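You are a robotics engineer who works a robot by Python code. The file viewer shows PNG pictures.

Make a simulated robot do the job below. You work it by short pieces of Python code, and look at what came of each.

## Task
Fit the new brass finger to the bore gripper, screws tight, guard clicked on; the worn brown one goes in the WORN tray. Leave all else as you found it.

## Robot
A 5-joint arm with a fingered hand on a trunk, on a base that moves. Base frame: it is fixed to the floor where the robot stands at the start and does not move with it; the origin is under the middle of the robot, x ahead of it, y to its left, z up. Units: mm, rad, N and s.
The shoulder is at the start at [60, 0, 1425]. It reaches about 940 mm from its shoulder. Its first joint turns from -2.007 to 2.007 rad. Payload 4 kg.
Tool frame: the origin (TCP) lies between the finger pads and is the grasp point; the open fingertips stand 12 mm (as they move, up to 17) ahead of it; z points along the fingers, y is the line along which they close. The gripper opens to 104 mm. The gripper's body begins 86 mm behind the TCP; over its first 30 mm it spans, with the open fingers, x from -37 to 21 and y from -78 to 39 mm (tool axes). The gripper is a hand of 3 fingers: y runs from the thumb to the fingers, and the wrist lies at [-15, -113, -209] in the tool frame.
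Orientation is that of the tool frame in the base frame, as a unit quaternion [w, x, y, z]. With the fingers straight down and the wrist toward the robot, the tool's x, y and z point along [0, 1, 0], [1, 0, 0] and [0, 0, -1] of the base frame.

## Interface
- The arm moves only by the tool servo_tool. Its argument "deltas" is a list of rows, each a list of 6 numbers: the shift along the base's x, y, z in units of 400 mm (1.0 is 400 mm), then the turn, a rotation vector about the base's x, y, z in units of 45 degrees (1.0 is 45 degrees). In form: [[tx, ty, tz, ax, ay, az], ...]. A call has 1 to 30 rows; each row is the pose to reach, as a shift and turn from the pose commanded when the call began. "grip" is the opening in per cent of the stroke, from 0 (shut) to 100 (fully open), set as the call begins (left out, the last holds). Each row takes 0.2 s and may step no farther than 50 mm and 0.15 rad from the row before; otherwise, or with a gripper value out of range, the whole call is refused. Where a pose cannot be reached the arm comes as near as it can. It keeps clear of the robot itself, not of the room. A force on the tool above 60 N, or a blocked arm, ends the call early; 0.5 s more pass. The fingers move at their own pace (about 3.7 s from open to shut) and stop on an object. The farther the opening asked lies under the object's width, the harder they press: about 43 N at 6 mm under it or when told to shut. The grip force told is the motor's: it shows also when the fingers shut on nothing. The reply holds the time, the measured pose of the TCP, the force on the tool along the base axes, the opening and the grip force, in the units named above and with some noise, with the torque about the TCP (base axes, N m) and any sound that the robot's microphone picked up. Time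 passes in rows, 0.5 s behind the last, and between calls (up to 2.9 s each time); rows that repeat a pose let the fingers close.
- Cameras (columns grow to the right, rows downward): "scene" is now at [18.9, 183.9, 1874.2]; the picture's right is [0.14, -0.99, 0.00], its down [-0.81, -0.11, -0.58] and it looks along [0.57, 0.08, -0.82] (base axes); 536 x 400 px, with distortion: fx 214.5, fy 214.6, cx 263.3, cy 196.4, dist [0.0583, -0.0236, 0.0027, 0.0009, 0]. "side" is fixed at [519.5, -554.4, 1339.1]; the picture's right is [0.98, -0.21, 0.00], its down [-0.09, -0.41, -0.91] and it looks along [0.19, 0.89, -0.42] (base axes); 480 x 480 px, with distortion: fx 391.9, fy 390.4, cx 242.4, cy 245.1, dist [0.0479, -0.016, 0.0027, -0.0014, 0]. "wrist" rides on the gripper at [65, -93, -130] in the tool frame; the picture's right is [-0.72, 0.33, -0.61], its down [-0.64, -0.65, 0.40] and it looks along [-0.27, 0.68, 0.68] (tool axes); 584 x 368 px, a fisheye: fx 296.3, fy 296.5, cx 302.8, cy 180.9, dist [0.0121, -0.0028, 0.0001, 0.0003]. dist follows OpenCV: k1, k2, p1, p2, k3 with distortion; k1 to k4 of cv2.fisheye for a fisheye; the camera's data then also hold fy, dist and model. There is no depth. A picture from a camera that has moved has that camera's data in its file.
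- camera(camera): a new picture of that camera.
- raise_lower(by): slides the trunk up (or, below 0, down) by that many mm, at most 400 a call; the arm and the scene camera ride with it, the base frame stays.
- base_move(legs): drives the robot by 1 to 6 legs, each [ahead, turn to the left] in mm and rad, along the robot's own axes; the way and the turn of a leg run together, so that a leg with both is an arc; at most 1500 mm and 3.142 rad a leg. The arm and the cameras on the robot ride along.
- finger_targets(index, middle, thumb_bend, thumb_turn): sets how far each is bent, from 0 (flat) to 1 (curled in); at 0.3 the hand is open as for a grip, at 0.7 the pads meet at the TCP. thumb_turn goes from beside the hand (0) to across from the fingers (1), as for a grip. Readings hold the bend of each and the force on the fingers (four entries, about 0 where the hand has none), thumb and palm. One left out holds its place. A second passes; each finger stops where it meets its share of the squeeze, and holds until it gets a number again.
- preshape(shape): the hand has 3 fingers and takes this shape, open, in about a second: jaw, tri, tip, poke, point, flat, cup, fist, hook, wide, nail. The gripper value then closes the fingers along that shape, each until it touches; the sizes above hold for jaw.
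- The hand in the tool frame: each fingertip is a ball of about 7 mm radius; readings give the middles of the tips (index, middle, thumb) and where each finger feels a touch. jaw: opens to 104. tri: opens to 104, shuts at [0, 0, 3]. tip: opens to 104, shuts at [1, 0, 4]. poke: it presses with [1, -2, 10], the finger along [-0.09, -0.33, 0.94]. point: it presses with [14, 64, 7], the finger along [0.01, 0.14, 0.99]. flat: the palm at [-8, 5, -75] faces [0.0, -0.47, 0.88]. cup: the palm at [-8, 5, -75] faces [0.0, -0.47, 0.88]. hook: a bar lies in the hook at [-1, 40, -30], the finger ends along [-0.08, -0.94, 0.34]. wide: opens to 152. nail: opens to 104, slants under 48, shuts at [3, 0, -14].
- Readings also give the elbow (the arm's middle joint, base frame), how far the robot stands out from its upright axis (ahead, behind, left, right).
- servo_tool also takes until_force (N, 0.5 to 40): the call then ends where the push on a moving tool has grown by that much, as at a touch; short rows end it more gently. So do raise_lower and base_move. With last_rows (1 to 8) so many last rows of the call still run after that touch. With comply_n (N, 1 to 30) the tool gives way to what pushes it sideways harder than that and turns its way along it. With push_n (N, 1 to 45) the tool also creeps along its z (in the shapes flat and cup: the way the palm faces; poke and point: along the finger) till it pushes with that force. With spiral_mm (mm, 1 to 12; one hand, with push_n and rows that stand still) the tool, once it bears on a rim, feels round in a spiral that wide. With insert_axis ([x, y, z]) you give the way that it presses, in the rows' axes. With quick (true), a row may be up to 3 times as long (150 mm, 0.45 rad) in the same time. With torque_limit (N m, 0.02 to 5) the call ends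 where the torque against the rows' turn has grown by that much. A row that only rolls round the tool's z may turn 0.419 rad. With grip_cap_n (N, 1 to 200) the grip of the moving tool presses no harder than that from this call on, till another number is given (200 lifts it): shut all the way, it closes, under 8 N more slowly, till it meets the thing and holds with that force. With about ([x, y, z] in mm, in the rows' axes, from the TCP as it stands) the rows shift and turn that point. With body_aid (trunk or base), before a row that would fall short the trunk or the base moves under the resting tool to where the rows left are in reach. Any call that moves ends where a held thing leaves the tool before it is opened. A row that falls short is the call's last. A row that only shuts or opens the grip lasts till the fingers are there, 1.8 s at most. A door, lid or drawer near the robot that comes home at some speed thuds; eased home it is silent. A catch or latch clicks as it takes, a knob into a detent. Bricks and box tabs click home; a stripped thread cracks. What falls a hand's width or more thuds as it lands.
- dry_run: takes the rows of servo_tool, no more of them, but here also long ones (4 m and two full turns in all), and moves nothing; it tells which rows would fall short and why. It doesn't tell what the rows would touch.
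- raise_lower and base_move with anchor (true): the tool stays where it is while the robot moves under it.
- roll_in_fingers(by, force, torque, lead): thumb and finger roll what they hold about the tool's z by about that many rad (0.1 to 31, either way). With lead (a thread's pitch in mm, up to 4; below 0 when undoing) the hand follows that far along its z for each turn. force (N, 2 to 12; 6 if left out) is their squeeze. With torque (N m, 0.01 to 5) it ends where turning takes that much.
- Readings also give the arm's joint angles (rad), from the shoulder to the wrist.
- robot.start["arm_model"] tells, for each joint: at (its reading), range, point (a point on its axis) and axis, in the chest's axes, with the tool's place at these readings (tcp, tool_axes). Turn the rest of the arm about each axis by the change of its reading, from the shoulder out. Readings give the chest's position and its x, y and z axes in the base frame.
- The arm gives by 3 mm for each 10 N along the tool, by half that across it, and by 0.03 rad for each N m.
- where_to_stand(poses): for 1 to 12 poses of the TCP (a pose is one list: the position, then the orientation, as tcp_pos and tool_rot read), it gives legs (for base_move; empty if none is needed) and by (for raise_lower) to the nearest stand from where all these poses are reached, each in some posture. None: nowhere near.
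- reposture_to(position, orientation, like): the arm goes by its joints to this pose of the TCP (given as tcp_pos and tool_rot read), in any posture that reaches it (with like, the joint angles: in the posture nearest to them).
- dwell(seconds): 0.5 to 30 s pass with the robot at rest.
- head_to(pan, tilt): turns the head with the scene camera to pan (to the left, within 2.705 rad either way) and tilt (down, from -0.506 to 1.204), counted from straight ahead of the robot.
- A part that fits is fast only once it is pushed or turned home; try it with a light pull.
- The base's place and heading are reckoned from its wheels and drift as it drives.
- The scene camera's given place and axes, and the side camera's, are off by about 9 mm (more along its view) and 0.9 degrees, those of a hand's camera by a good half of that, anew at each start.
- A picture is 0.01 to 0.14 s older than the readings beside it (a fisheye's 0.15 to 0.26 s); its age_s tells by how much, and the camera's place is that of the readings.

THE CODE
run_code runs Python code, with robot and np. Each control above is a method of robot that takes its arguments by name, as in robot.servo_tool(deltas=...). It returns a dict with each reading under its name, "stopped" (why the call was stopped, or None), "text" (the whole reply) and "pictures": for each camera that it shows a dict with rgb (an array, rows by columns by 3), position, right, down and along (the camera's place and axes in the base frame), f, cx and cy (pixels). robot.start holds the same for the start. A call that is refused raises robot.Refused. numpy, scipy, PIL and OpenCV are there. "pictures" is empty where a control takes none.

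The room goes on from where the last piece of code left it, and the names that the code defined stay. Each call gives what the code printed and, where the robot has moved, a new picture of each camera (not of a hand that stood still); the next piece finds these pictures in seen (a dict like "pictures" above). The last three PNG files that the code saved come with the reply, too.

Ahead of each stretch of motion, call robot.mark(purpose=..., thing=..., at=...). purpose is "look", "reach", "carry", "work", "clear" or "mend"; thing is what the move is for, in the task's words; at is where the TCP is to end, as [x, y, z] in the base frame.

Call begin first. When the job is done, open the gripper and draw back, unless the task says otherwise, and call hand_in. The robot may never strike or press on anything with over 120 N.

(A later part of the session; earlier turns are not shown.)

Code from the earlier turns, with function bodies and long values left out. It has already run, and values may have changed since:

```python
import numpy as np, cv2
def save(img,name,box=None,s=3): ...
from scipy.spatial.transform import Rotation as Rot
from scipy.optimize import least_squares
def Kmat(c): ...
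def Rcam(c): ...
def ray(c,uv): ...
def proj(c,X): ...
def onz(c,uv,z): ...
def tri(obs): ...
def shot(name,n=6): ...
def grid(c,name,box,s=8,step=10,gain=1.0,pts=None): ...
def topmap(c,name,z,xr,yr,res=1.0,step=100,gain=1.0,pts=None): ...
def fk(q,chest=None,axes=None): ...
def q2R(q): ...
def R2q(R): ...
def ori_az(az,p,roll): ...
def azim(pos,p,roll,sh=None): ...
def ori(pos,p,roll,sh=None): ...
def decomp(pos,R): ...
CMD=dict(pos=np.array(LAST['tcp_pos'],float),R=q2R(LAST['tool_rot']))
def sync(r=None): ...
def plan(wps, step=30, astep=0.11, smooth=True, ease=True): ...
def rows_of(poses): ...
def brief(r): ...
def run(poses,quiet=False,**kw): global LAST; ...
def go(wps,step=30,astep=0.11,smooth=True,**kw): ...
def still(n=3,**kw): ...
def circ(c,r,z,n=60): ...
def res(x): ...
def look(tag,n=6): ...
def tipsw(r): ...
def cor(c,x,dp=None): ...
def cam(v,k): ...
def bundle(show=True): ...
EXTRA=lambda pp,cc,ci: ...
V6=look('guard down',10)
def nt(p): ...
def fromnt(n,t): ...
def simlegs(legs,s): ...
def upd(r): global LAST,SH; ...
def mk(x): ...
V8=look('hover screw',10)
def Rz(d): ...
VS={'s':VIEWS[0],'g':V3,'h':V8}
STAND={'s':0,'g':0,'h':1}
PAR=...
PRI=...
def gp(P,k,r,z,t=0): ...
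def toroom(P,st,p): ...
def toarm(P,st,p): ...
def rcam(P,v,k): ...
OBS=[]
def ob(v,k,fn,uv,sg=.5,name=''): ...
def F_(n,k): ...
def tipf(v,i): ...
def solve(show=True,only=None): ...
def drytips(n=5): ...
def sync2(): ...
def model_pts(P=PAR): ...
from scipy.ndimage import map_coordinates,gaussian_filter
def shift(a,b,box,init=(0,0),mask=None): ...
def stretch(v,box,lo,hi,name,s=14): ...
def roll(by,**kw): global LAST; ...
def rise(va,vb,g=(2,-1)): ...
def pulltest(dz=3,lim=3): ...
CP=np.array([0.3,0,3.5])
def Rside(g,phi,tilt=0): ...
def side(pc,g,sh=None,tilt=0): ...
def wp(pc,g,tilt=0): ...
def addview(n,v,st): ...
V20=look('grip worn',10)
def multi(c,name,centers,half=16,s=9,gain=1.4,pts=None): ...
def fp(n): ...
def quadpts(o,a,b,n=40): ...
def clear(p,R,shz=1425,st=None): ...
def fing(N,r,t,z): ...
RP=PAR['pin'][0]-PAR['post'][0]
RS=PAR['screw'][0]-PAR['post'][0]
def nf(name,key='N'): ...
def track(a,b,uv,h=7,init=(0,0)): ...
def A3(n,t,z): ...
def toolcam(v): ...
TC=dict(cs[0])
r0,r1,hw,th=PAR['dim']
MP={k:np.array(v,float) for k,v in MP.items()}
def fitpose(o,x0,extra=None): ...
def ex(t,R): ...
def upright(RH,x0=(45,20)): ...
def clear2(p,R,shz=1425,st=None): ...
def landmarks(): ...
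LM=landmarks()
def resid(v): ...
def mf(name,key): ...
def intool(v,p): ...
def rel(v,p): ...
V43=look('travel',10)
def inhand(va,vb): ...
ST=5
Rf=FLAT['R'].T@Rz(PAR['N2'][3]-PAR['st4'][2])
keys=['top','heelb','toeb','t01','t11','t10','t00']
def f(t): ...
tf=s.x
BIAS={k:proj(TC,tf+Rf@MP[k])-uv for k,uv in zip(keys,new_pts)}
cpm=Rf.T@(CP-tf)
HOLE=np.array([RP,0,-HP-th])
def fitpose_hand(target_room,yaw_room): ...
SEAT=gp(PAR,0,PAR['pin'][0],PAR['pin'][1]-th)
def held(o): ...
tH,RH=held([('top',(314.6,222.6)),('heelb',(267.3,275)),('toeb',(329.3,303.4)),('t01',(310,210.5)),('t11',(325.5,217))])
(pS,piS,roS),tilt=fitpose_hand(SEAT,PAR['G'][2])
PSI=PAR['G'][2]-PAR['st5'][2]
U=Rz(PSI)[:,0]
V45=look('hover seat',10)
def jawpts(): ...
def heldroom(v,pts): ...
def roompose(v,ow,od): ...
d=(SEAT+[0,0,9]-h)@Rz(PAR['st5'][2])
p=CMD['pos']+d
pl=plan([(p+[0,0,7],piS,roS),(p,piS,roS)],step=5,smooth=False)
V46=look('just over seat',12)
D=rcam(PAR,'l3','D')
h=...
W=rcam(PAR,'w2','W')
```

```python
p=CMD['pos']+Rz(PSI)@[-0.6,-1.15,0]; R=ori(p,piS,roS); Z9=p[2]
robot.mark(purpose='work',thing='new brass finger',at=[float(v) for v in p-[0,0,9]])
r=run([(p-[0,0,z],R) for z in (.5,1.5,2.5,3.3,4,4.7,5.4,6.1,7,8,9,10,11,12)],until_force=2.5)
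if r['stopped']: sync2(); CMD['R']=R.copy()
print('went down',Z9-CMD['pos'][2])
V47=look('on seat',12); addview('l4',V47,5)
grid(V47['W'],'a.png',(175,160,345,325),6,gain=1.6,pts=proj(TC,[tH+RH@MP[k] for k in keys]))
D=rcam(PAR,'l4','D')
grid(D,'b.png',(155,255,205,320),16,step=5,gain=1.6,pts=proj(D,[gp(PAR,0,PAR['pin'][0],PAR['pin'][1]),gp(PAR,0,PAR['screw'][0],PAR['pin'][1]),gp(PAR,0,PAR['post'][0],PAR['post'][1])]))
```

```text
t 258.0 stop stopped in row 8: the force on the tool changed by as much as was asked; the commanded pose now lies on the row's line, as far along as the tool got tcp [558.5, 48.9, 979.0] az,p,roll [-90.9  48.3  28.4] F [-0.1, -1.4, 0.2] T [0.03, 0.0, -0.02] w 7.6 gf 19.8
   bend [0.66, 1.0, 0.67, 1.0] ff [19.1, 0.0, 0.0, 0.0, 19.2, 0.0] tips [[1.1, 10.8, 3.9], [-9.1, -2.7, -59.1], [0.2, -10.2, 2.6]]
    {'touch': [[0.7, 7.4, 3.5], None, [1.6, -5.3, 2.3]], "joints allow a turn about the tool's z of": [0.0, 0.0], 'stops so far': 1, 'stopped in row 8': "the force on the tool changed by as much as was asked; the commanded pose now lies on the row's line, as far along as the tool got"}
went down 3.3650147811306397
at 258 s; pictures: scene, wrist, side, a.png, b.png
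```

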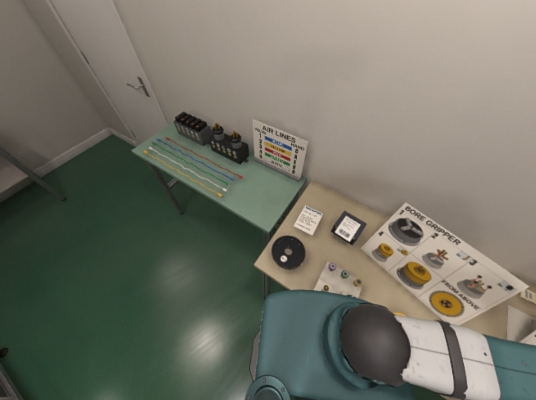

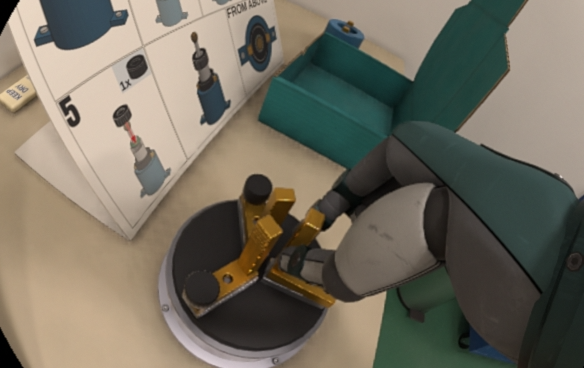

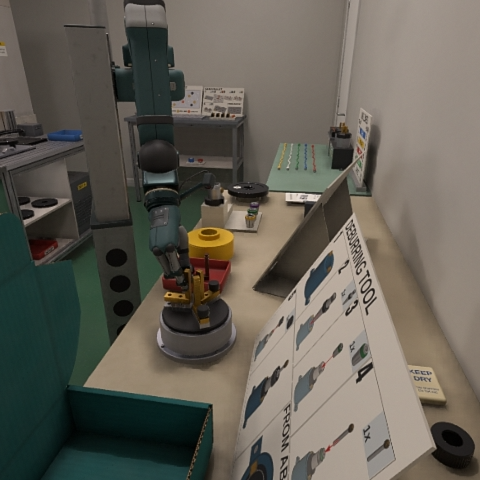

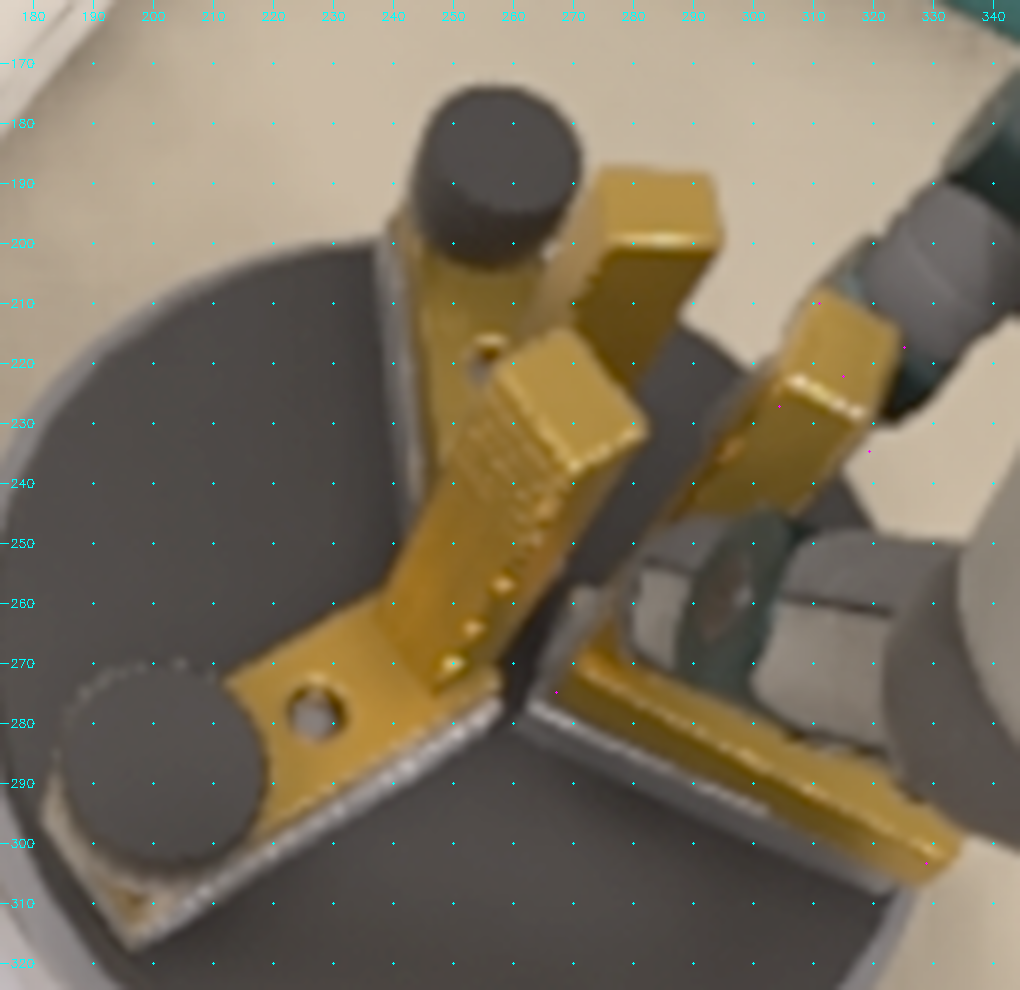

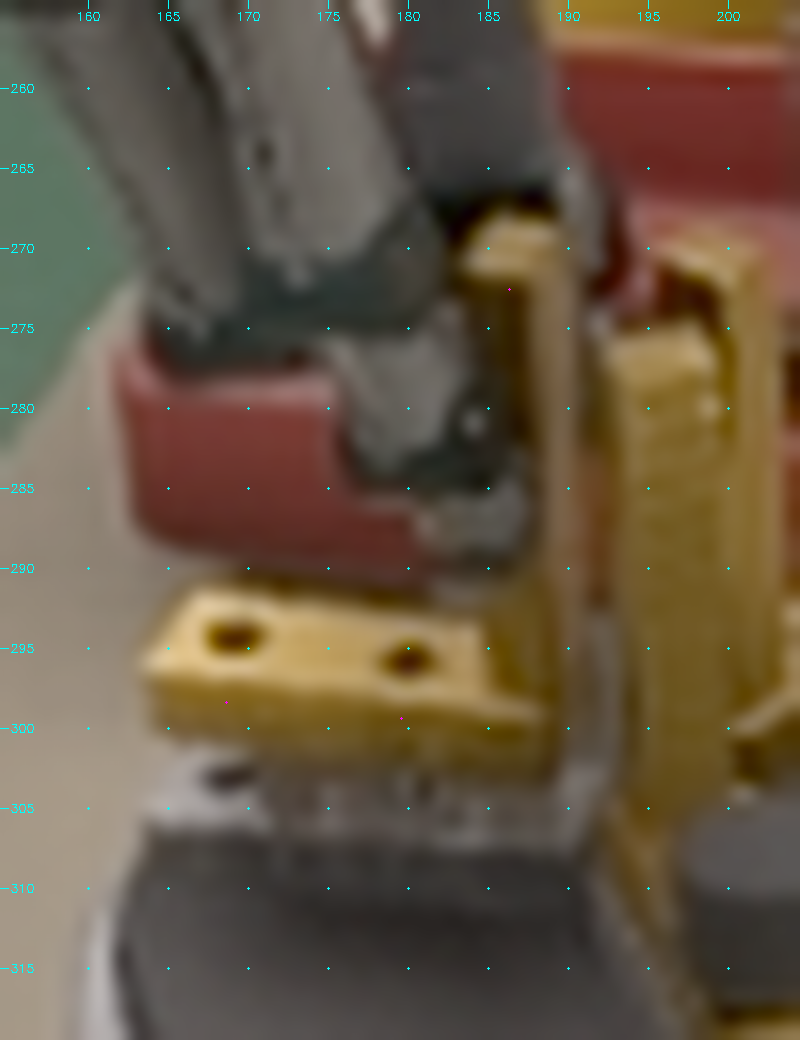

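```python
PRI['dvl4']=(PAR['dvl3'].copy(),1.5); PAR['dvl4']=PAR['dvl3'].copy()
for n,uv,sg in [('scr1',(201.7,286.3),.6),('scr2',(258.8,184.8),.7),('post1',(269.3,226.2),.5),('post2',(284.2,194.4),.5),('pin1',(227.4,278.2),.5)]: ob('l4','W',LM[n],uv,sg,n)
s=solve(show=False,only=['dvl4']); print(PAR['dvl4']); resid('l4')
print('camera moved',(rcam(PAR,'l4','W')['position']-rcam(PAR,'l3','W')['position'])@Rz(PAR['G'][2]))
def roompose(v,ow,od,sr=5):
    W=rcam(PAR,v,'W'); D=rcam(PAR,v,'D'); M0=Rz(PAR['st%d'%ST][2])@VS[v]['cmd'][1]@RH; h0=heldroom(v,[HOLE])[0]
    cp=W['position']+((CP-TC['position'])@Rcam(TC))@Rcam(W).T
    def f(x):
        M=Rot.from_rotvec(x[3:]).as_matrix()@M0; P=lambda k:x[:3]+M@(MP[k]-HOLE)
        return np.concatenate([(proj(W,P(k))-uv-BIAS.get(k,0))/.5 for k,uv in ow]+[(proj(D,P(k))-uv)/.3 for k,uv in od]+[x[3:]/np.radians(sr),(x[:3]+M@(cpm-HOLE)-cp)/2])
    s=least_squares(f,np.r_[h0,0,0,0],loss='soft_l1'); M=Rot.from_rotvec(s.x[3:]).as_matrix()@M0; Rs=Rz(PAR['G'][2])
    print('res',s.fun); print('hole - seat (radial out, tangential, up)',(s.x[:3]-SEAT)@Rs,'rot (side,toe-down,yaw)',np.degrees(Rot.from_matrix(Rs.T@M).as_rotvec()),'pinch - ideal',(s.x[:3]+M@(cpm-HOLE)-SEAT)@Rs-(cpm-HOLE))
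    return s.x[:3],M
h3,M3=roompose('l3',[('top',(314.7,222.5)),('heelb',(267.3,274.8)),('toeb',(329,303.3))],[('pin',(179,295.6)),('scr',(167.6,294.7)),('top',(185.5,268.1))])
h,M=roompose('l4',[('top',(314.6,218)),('heelb',(267,275.5)),('toeb',(327.5,307.8))],[('pin',(180.1,295.7)),('scr',(169.2,294.3)),('top',(186.8,269.8))])
grid(V47['W'],'a.png',(255,195,345,320),9,step=5,gain=1.6,pts=[(314.6,218),(267,275.5),(327.5,307.8)])
grid(V46['W'],'b.png',(255,195,345,320),9,step=5,gain=1.6,pts=[(314.7,222.5),(267.3,274.8),(329,303.3)])
multi(V43['W'],'c.png',[(355,335)],half=24,s=16)
```

```text
[ 1.59 -1.69  0.17]
scr1 W [ 0.26 -0.07]; scr2 W [0.37 0.02]; post1 W [-0.27 -0.01]; post2 W [0.18 0.08]; pin1 W [-0.26  0.01]; 
camera moved [-0.46 -2.06 -2.64]
res [-0.11  0.17 -0.21 -0.12  0.29 -0.14 -0.44 -0.25  0.88 -0.23 -0.49  0.57 -0.05  0.02  0.01  0.22  0.05  0.41]
hole - seat (radial out, tangential, up) [0.41 1.33 9.02] rot (side,toe-down,yaw) [ 0.24  0.51 -0.09] pinch - ideal [0.74 1.19 9.15]
res [-0.27  0.36 -0.85 -0.33  0.99 -0.14 -0.16 -0.16  0.59 -0.43 -1.66  0.55  0.64 -0.04 -0.8   0.24 -0.49  0.39]
hole - seat (radial out, tangential, up) [-0.36 -3.02  6.47] rot (side,toe-down,yaw) [-3.06 -0.46 -4.11] pinch - ideal [-0.63  0.04  6.33]
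at 258 s; pictures: a.png, b.png, c.png
```

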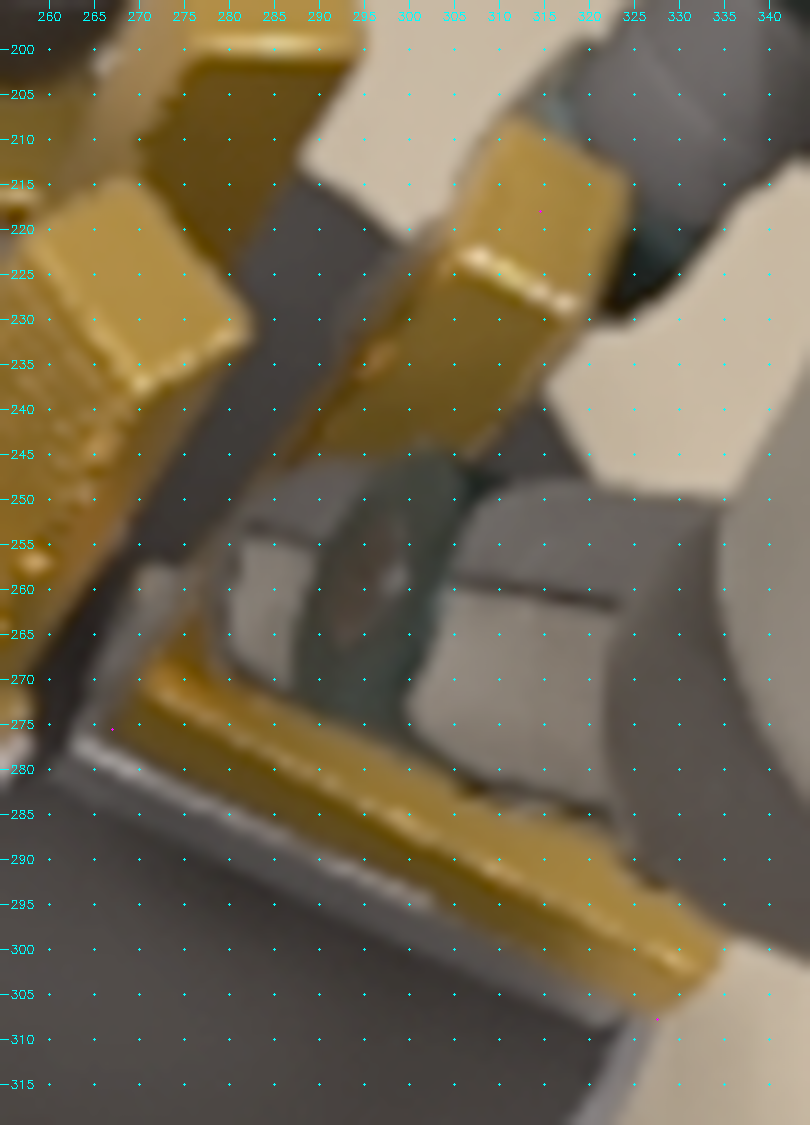

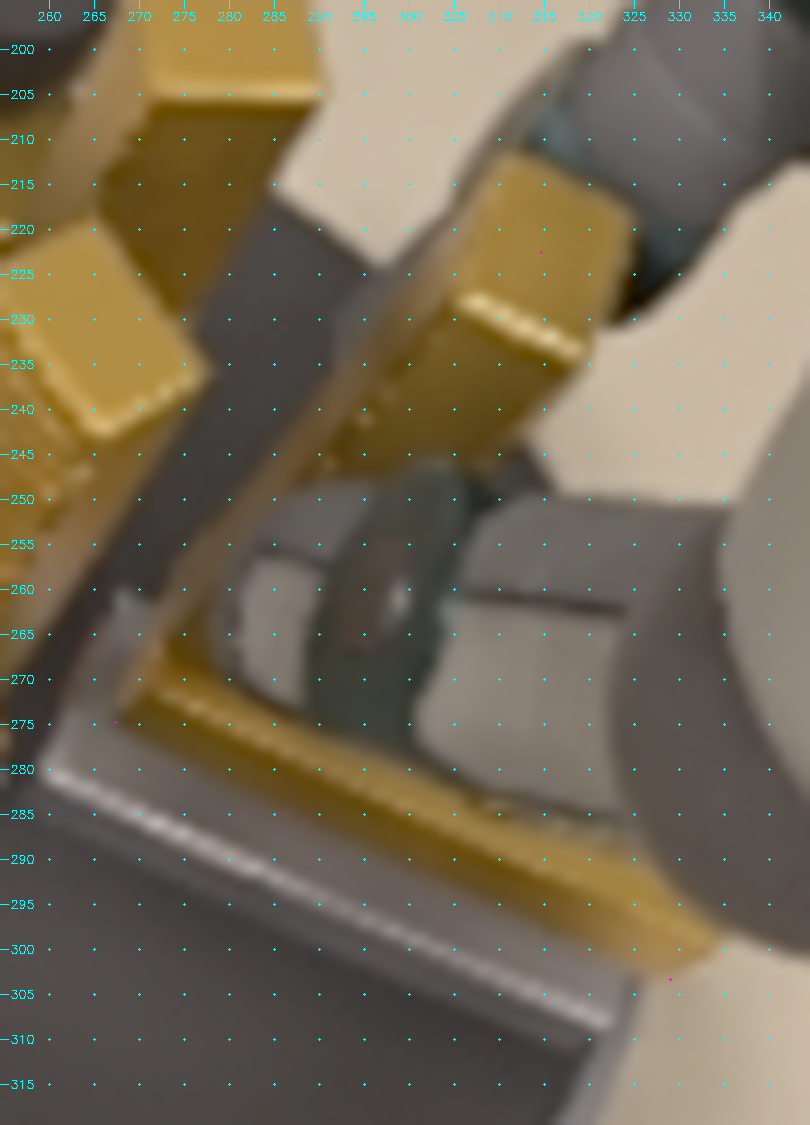

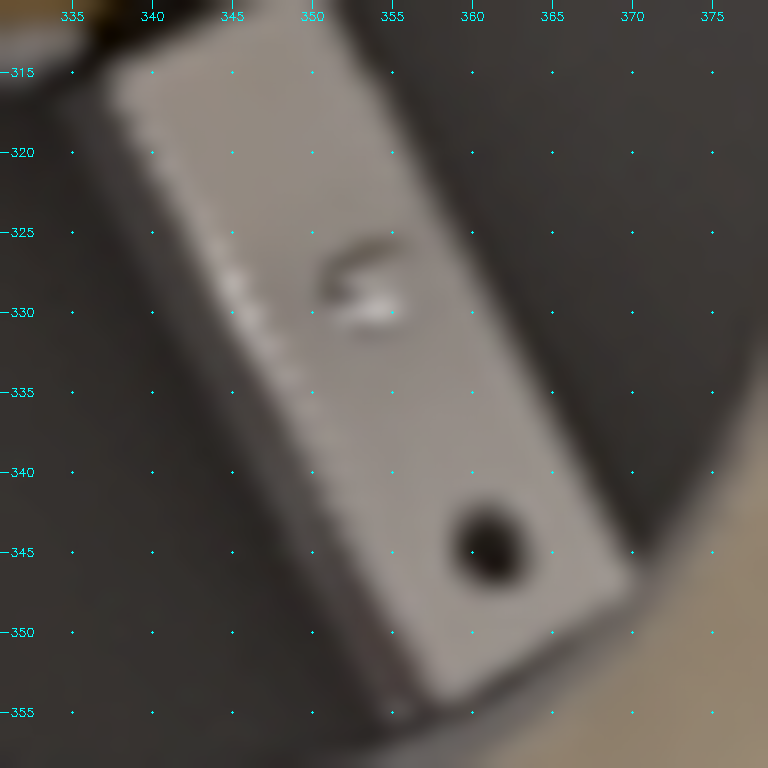

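```python
p0=CMD['pos'].copy(); p=p0+Rz(PSI)@[0.4,2.0,2.0]; R=ori(p,piS,roS)
r=run([(p0+[0,0,2],CMD['R'].copy()),(p,R),(p,R),(p,R)])
V48=look('retry hover',20); addview('l5',V48,5)
def blob(im,uv,rx=3.2,ry=2.0):
    g=im.astype(float).sum(2); u,v=uv
    for _ in range(4):
        Y,X=np.mgrid[-ry:ry+.01:.2,-rx:rx+.01:.2]; m=(X/rx)**2+(Y/ry)**2<=1
        z=map_coordinates(g,[Y+v,X+u],order=3); w=np.clip((np.percentile(z[m],65))-z,0,None)*m
        u+=(w*X).sum()/w.sum(); v+=(w*Y).sum()/w.sum()
    return np.array([u,v])
print('worn seated pin hole',blob(V6['D']['rgb'],(179.5,299.5)),blob(V8['D']['rgb'],(179.5,299.5)),'loose',blob(V20['D']['rgb'],(179.5,299.5)),'jaw thread',blob(V45['D']['rgb'],(168.7,303)),'pin',blob(V45['D']['rgb'],(180,303.4)))
D=rcam(PAR,'l5','D'); print('model',proj(D,[gp(PAR,0,*PAR['pin'])]+jawpts()[2:]))
for v,g in ((V46,(179,295.6)),(V47,(180.1,295.7)),(V48,(179.5,295.5))): print(blob(v['D']['rgb'],g),blob(v['D']['rgb'],np.array(g)-[11.2,1]))
LMUV=[('scr1',(198.2,290.2),.6,19),('scr2',(255.5,188.3),.7,12),('post1',(264.8,231),.5,12),('post2',(279.8,199.2),.5,11),('pin1',(224.2,281.6),.5,8)]
def autoreg(n,init=(0,0)):
    PRI['dv'+n]=(PAR['dvl3'].copy(),1.5); PAR['dv'+n]=PAR['dvl3'].copy()
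    for k,uv,sg,hh in LMUV: ob(n,'W',LM[k],track(V46['W']['rgb'],VS[n]['W']['rgb'],uv,hh,init),sg,k)
    solve(show=False,only=['dv'+n]); resid(n); print('camera vs l3',(rcam(PAR,n,'W')['position']-rcam(PAR,'l3','W')['position'])@Rz(PAR['G'][2]))
autoreg('l5')
grid(V48['W'],'a.png',(255,195,345,320),9,step=5,gain=1.6,pts=[(314.7,222.5),(267.3,274.8),(329,303.3)])
grid(D,'b.png',(155,255,205,320),16,step=5,gain=1.6)
```

```text
t 259.0 stop None tcp [557.3, 46.7, 980.3] az,p,roll [-91.   48.3  28.3] F [-0.1, -0.9, -1.0] T [-0.01, 0.03, 0.04] w 7.5 gf 20.0
   bend [0.66, 1.0, 0.67, 1.0] ff [18.9, 0.0, 0.0, 0.0, 19.0, 0.0] tips [[1.1, 10.8, 3.9], [-9.1, -2.7, -59.1], [0.2, -10.2, 2.6]]
    {'mean force': [0.09, 0.07, -1.14], 'touch': [[0.4, 6.5, 3.9], None, [0.9, -5.0, 3.5]], "joints allow a turn about the tool's z of": [0.0, 0.0], 'stops so far': 1}
worn seated pin hole [179.46 299.5 ] [179.47 299.49] loose [178.97 299.38] jaw thread [168.8  303.16] pin [180.01 303.36]
model [[179.61 299.38]
 [179.86 303.32]
 [168.97 302.33]]
[179.04 295.71] [167.78 294.76]
[180.16 295.82] [169.33 294.37]
[179.81 296.2 ] [168.87 294.91]
scr1 W [ 0.31 -0.1 ]; scr2 W [0.28 0.18]; post1 W [-0.34  0.13]; post2 W [ 0.46 -0.01]; pin1 W [-0.57 -0.05]; 
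camera vs l3 [-0.18  0.63 -2.26]
at 259 s; pictures: scene, wrist, side, a.png, b.png
```

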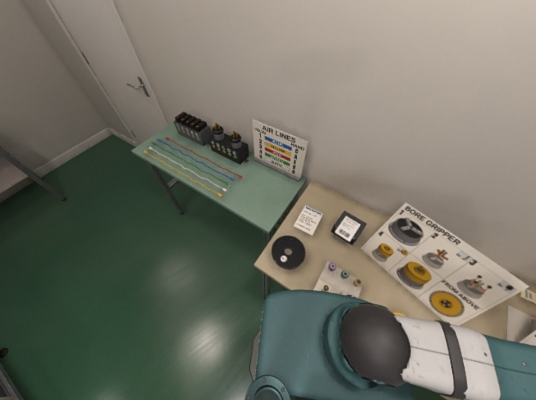

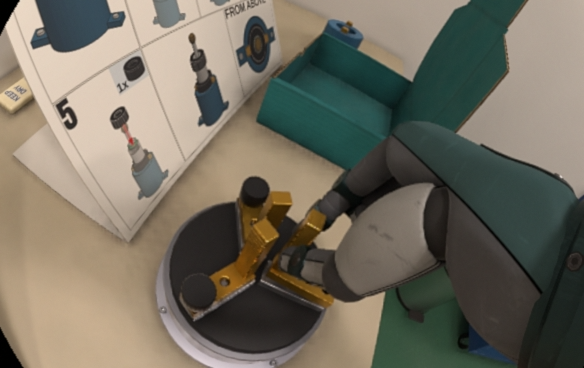

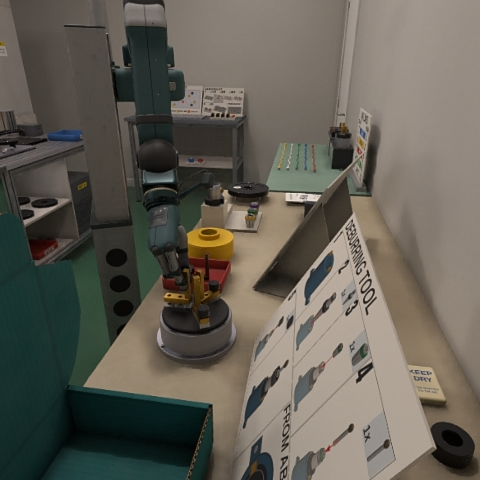

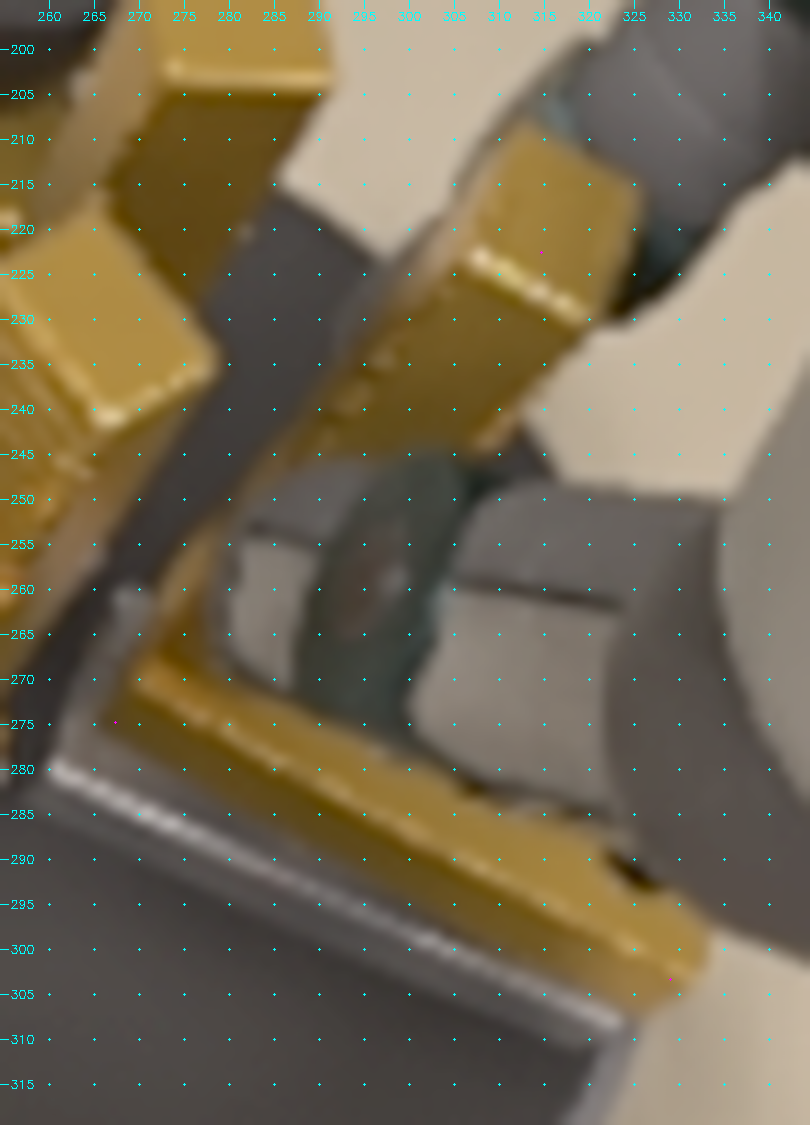

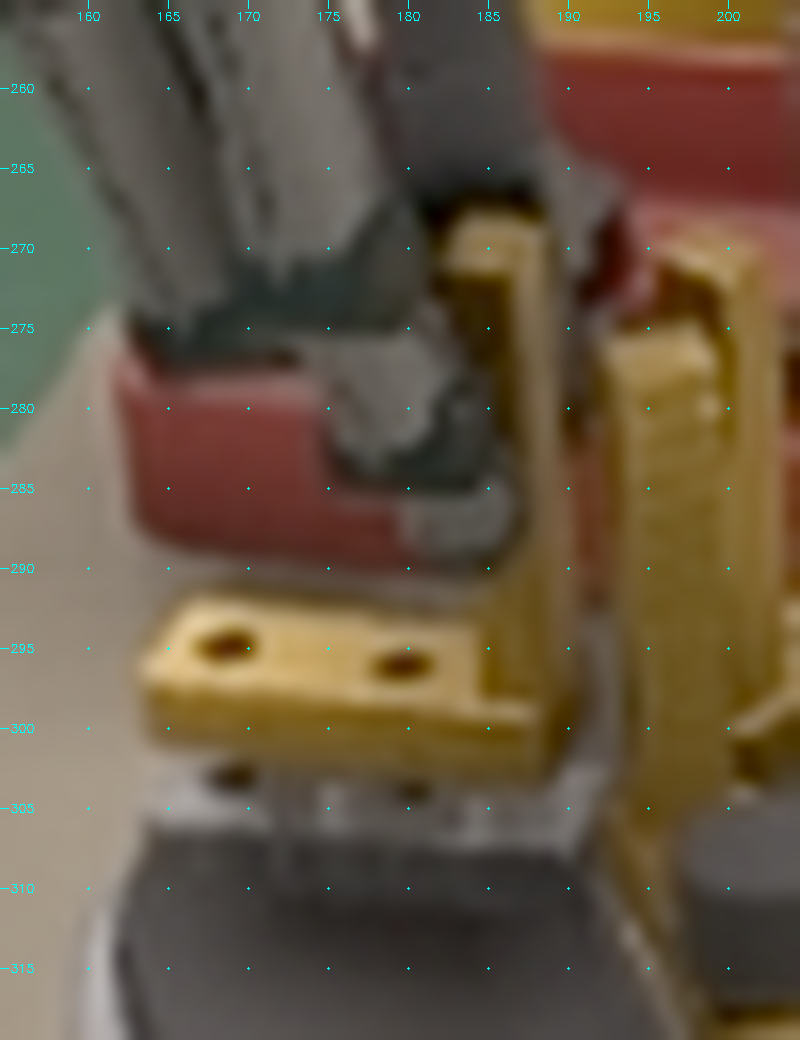

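```python
OW=[('top',(315.8,218.7)),('heelb',(265.2,275.2)),('toeb',(326.3,307.9))]
SB=np.array([0.15,-0.12])
h,M=roompose('l5',OW,[('pin',np.array([179.81,296.2])+SB),('scr',np.array([168.87,294.91])+SB),('top',(185.4,269.6))])
def update_held(v,h,M):
    global tH,RH
    W=rcam(PAR,v,'W'); Q=Rcam(TC)@Rcam(W).T
    RH=Q@M; tH=TC['position']+Q@(h-M@HOLE-W['position'])
update_held('l5',h,M)
A5=Rz(PAR['st5'][2])
def correct(h,M,off,wy=.7,keep=False):
    Rc=CMD['R']; Mh=Rc.T@A5.T@M; hl=tH+RH@HOLE
    tg=CMD['pos']+Rc@hl+A5.T@(SEAT+Rz(PAR['G'][2])@np.array(off)-h); _,p0,r0_=decomp(CMD['pos'],Rc)
    def err(x): return np.degrees(Rot.from_matrix(Rz(PSI).T@ori(x[:3],x[3],x[4])@Mh).as_rotvec())
    def f(x): return np.r_[(x[:3]+ori(x[:3],x[3],x[4])@hl-tg)*10,(x[3:]-[p0,r0_])*10 if keep else err(x)*[2,1,wy]]
    x=least_squares(f,np.r_[CMD['pos'],p0,r0_]).x; print('move',x[:3]-CMD['pos'],x[3:],'rot after',err(x)); return x[:3],x[3],x[4]
p,piS,roS=correct(h,M,[0,0.2,8.3])
pl=plan([(p,piS,roS)],step=3,astep=.025)
r=run([(CMD['pos']+[0,0,1.2],CMD['R'].copy())]+[(a+[0,0,1.0],b) for a,b in pl]+pl[-1:]*3)
V49=look('retry hover 2',20); addview('l6',V49,5)
PAR['dvl6']=PAR['dvl5'].copy(); W=rcam(PAR,'l6','W')
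def autoreg(n):
    PRI['dv'+n]=(PAR['dvl3'].copy(),1.5); PAR['dv'+n]=PAR['dvl3'].copy(); W=rcam(PAR,n,'W')
    for k,uv,sg,hh in LMUV: ob(n,'W',LM[k],track(V46['W']['rgb'],VS[n]['W']['rgb'],uv,hh,proj(W,LM[k](PAR))-uv),sg,k)
    solve(show=False,only=['dv'+n]); resid(n); print(PAR['dv'+n])
autoreg('l6')
b1,b2=blob(V49['D']['rgb'],(179.5,295.6)),blob(V49['D']['rgb'],(168.5,294.5)); print(b1,b2)
h,M=roompose('l6',OW,[('pin',b1+SB),('scr',b2+SB)],sr=1)
grid(V49['W'],'a.png',(255,195,345,320),9,step=5,gain=1.6,pts=[u for _,u in OW])
grid(V49['D'],'b.png',(155,255,205,320),16,step=5,gain=1.6)
```

```text
res [-0.25  0.28 -0.41 -0.1  -0.08 -0.4  -0.79 -0.72 -0.06 -0.41 -0.71  0.76  0.56 -0.32 -0.69  0.45 -0.2   0.76]
hole - seat (radial out, tangential, up) [-0.66 -0.87  7.36] rot (side,toe-down,yaw) [-3.17  0.99 -3.62] pinch - ideal [0.   2.11 7.6 ]
move [0.92 1.48 0.64] [45.8  24.64] rot after [ 0.04 -0.41 -0.78]
t 260.9 stop None tcp [557.5, 49.0, 980.7] az,p,roll [-90.9  45.9  24.8] F [-0.2, 0.6, -1.1] T [-0.02, -0.01, -0.01] w 7.5 gf 19.9
   bend [0.66, 1.0, 0.68, 1.0] ff [19.5, 0.0, 0.1, 0.1, 19.4, 0.0] tips [[1.1, 10.8, 3.9], [-9.1, -2.7, -59.1], [0.0, -8.7, 2.1]]
    {'mean force': [0.32, -0.28, -1.28], 'touch': [[0.5, 7.9, 4.7], None, [-0.3, -4.4, 3.6]], "joints allow a turn about the tool's z of": [0.0, 0.0], 'stops so far': 1}
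scr1 W [ 0.04 -2.2 ]; scr2 W [ 0.56 -0.22]; post1 W [-0.11  0.37]; post2 W [0.35 0.16]; pin1 W [-0.77  0.04]; 
[ 1.62 -1.7   0.22]
[178.77 296.42] [167.41 295.67]
res [ 0.11  0.27  0.81  0.27  0.04 -0.41  0.51  0.72  1.89 -0.64  0.57 -0.11 -0.35  0.02 -0.68 -0.09]
hole - seat (radial out, tangential, up) [0.32 1.13 6.88] rot (side,toe-down,yaw) [-0.43 -0.41 -1.06] pinch - ideal [0.04 1.69 6.78]
at 261 s; pictures: scene, wrist, side, a.png, b.png
```

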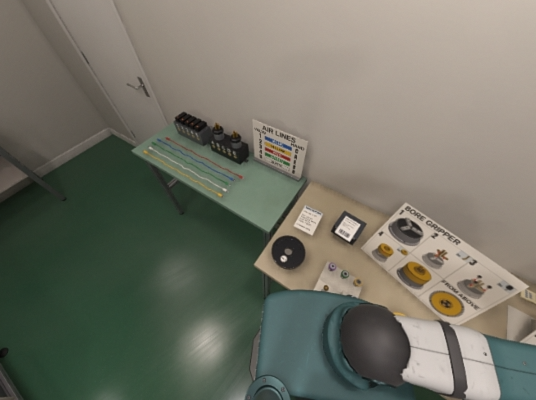

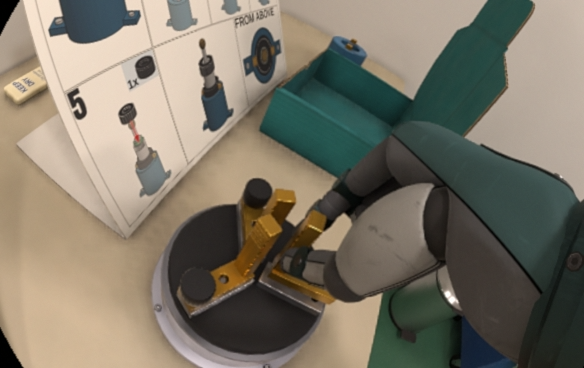

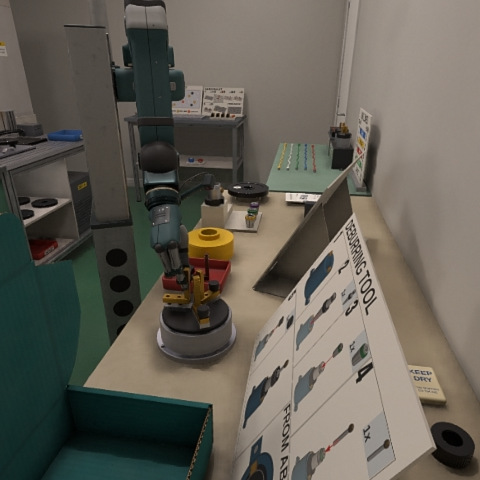

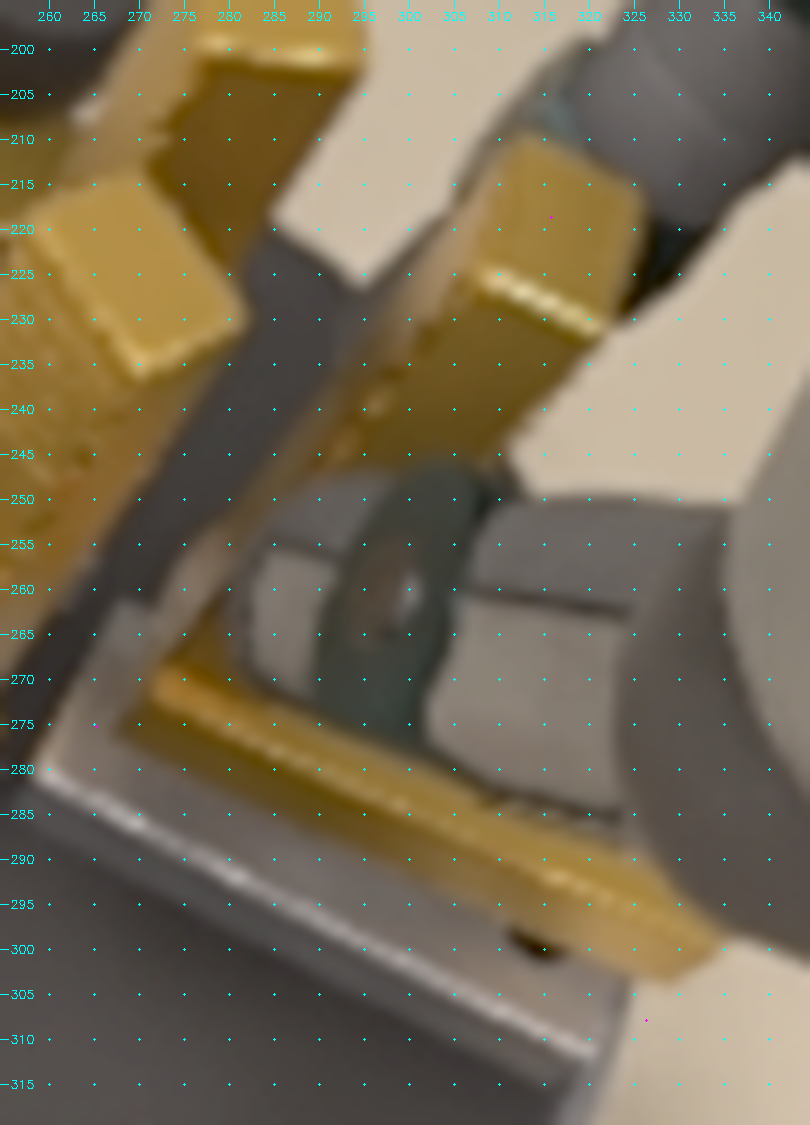

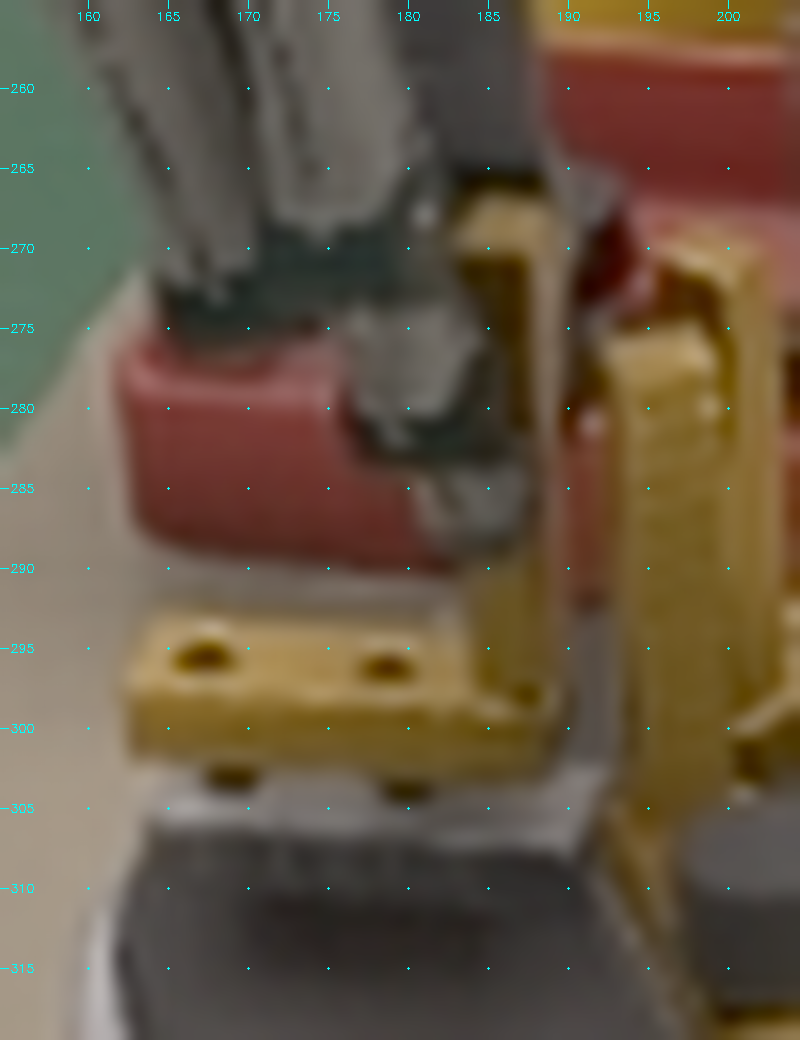

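```python
OBS[:]=[o for o in OBS if not(o[0]=='l6' and o[5]=='scr1')]; solve(show=False,only=['dvl6']); resid('l6')
OW=[('top',(316.8,220.8)),('heelb',(266.8,276.7)),('toeb',(329,304.3))]
h,M=roompose('l6',OW,[('pin',b1+SB),('scr',b2+SB),('top',(185.7,268.5))])
update_held('l6',h,M)
W=rcam(PAR,'l6','W'); print('jaw model',proj(W,jawpts()))
print(correct(h,M,[0,0.2,7.5]))
```

```text
scr2 W [ 0.6  -0.23]; post1 W [-0.1   0.21]; post2 W [0.3  0.13]; pin1 W [-0.61 -0.27]; 
res [ 0.06  0.12 -0.07 -0.06 -0.25 -0.14 -0.48 -0.61 -0.06 -0.1   0.19  0.51 -0.08 -0.02  0.89 -0.13 -0.12  0.2 ]
hole - seat (radial out, tangential, up) [0.67 1.58 7.88] rot (side,toe-down,yaw) [ 0.49 -0.06  3.76] pinch - ideal [0.75 0.29 7.85]
jaw model [[261.47 280.19]
 [320.85 310.82]
 [290.24 284.21]
 [314.99 296.96]]
move [ 0.09  0.59 -0.06] [45.96 26.64] rot after [-0.11  1.2   2.24]
(array([557.84,  48.56, 981.9 ]), np.float64(45.9558408401972), np.float64(26.641390459280146))
at 261 s; pictures: none, as the robot has not moved
```

```python
p,piS,roS=correct(h,M,[0,0.3,7.3]); R=ori(p,piS,roS)
r=run([(p,R)]*3)
V50=look('retry hover 3',20); addview('l7',V50,5)
LMUV=LMUV[1:]; autoreg('l7')
b1,b2=blob(V50['D']['rgb'],(179.3,296.2)),blob(V50['D']['rgb'],(168.2,295.5)); print(b1,b2)
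OW2=[(k,track(V49['W']['rgb'],V50['W']['rgb'],uv,hh)) for (k,uv),hh in zip(OW,(11,4,4))]; print(OW2)
h,M=roompose('l7',OW2,[('pin',b1+SB),('scr',b2+SB)],sr=2)
grid(V50['W'],'a.png',(255,195,345,320),9,step=5,gain=1.6,pts=[u for _,u in OW2])
grid(V50['D'],'b.png',(155,255,205,320),16,step=5,gain=1.6)
```

```text
move [ 0.05  0.5  -0.26] [45.96 26.64] rot after [-0.11  1.2   2.24]
t 261.6 stop None tcp [557.9, 47.5, 980.4] az,p,roll [-90.9  46.1  26.6] F [0.1, -1.2, -2.0] T [-0.02, -0.01, 0.01] w 7.5 gf 19.9
   bend [0.66, 1.0, 0.68, 1.0] ff [19.5, 0.1, 0.1, 0.1, 19.4, 0.1] tips [[1.1, 10.8, 3.9], [-9.1, -2.7, -59.1], [0.0, -8.7, 2.1]]
    {'mean force': [-0.19, 0.51, -1.46], 'touch': [[0.9, 6.8, 4.0], None, [0.3, -5.3, 2.6]], "joints allow a turn about the tool's z of": [0.0, 0.0], 'stops so far': 1}
scr2 W [ 0.4 -0.2]; post1 W [-0.16  0.13]; post2 W [0.19 0.09]; pin1 W [-0.17 -0.16]; 
[ 1.54 -1.84  0.74]
[179.68 296.69] [168.33 296.14]
[('top', array([316.81, 220.78])), ('heelb', array([267.94, 276.9 ])), ('toeb', array([331.17, 303.29]))]
res [-0.11 -0.07 -0.24  0.09 -1.42 -0.2  -1.91 -0.31 -1.42 -0.27  0.03  0.31  0.46 -0.22 -0.06  0.34]
hole - seat (radial out, tangential, up) [-0.2   1.29  7.05] rot (side,toe-down,yaw) [0.03 0.52 3.31] pinch - ideal [0.23 0.42 7.18]
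at 262 s; pictures: scene, wrist, side, a.png, b.png
```

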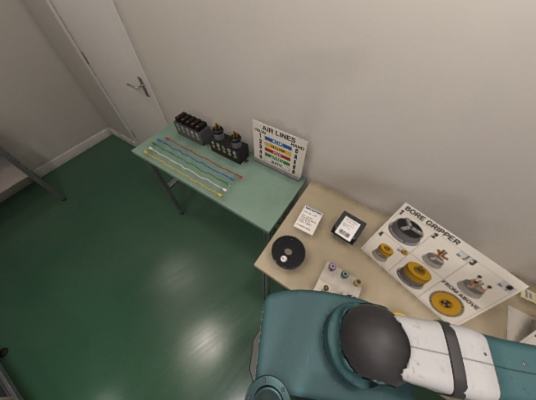

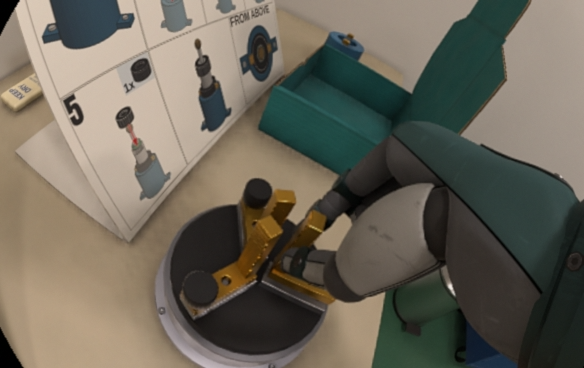

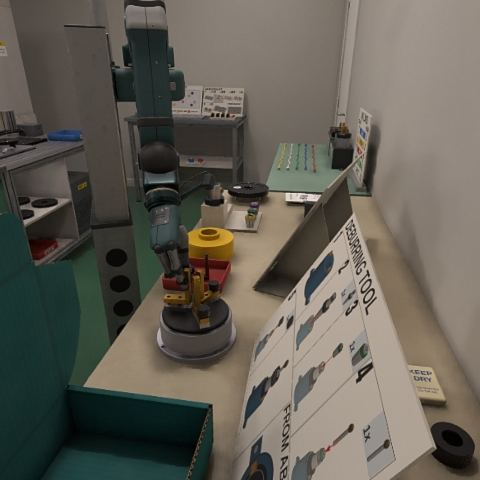

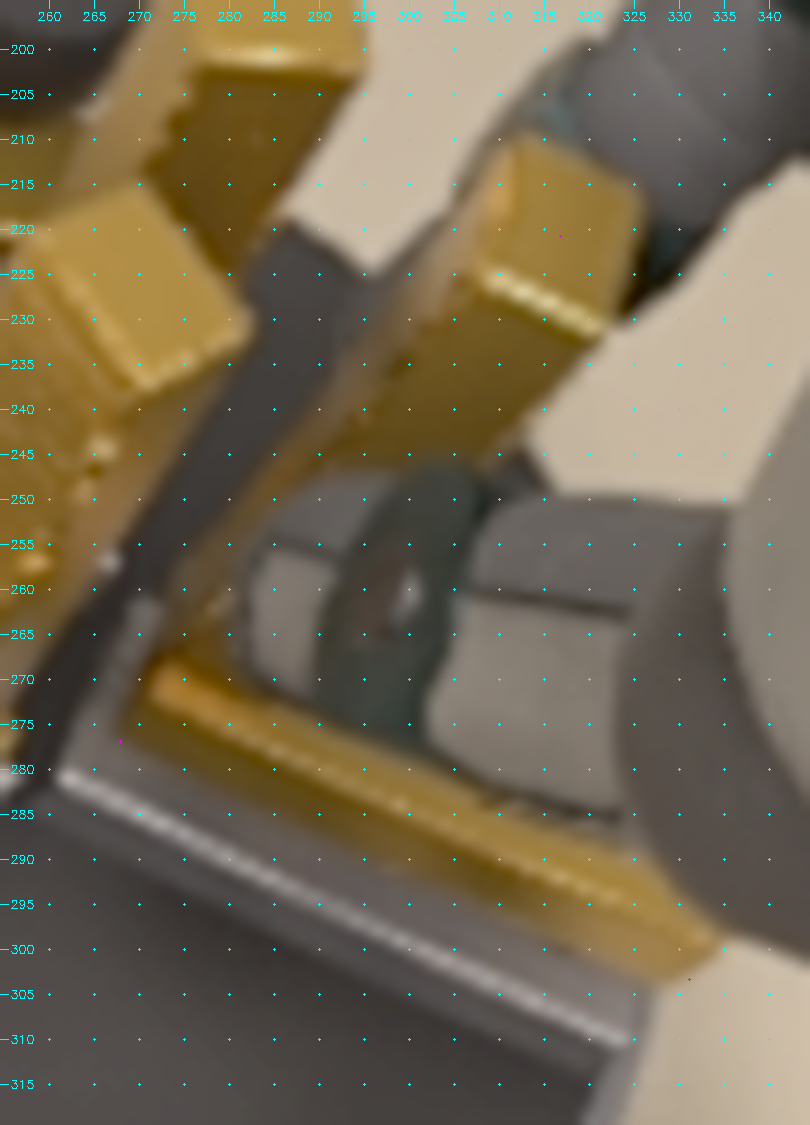

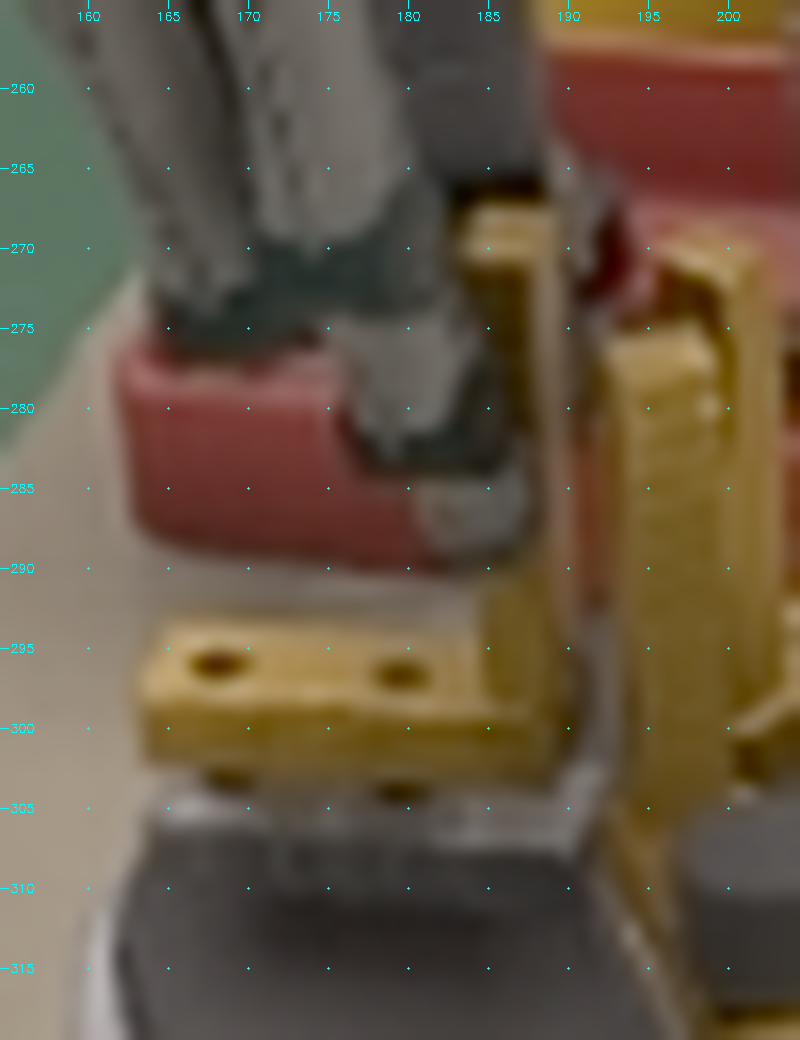

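```python
h,M=roompose('l7',OW,[('pin',b1+SB),('scr',b2+SB)],sr=2)
p=CMD['pos']+Rz(PSI)@[0.65,-0.4,0]; R=ori(p,piS,roS); Z9=p[2]
r=run([(p-[0,0,z],R) for z in (0,.3,.7,1.1,1.5,2,2.6,3.3,4,5,6,7,8,9,10)],until_force=2.2)
if r['stopped']: sync2(); CMD['R']=R.copy()
print('went down',Z9-CMD['pos'][2])
V51=look('on seat 2',16); addview('l8',V51,5); autoreg('l8')
b1,b2=blob(V51['D']['rgb'],(179.5,298)),blob(V51['D']['rgb'],(168.5,297.2)); print(b1,b2)
grid(V51['W'],'a.png',(255,195,345,320),9,step=5,gain=1.6,pts=[u for _,u in OW])
grid(V51['D'],'b.png',(155,255,205,320),16,step=5,gain=1.6,pts=[(179.46,299.5)])
```

```text
res [-0.05  0.   -0.17  0.05 -0.23 -0.12 -0.75 -0.1  -0.03 -0.07  0.1  -0.02 -0.01 -0.11 -0.09  0.24]
hole - seat (radial out, tangential, up) [-0.78  0.79  6.69] rot (side,toe-down,yaw) [-0.31  1.1   2.36] pinch - ideal [-0.01  0.39  6.97]
t 265.2 stop stopped in row 15: the force on the tool changed by as much as was asked; the commanded pose now lies on the row's line, as far along as the tool got tcp [559.1, 49.1, 972.7] az,p,roll [-90.8  46.1  26.7] F [0.3, -1.2, -0.1] T [0.02, 0.02, -0.02] w 8.3 gf 19.8
   bend [0.67, 1.0, 0.67, 1.0] ff [19.3, 0.0, 0.0, 0.0, 18.7, 0.0] tips [[0.5, 10.1, 4.9], [-9.1, -2.7, -59.1], [0.1, -10.2, 2.1]]
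    {'touch': [[1.1, 6.7, 2.9], None, [0.0, -5.5, 2.3]], "joints allow a turn about the tool's z of": [0.0, 0.0], 'stops so far': 1, 'stopped in row 15': "the force on the tool changed by as much as was asked; the commanded pose now lies on the row's line, as far along as the tool got"}
went down 8.497990309999295
scr2 W [ 0.56 -0.06]; post1 W [-0.12  0.16]; post2 W [0.15 0.04]; pin1 W [-0.19 -0.14]; 
[ 0.88 -1.16  0.47]
[179.86 299.41] [168.62 298.43]
at 265 s; pictures: scene, wrist, side, a.png, b.png
```

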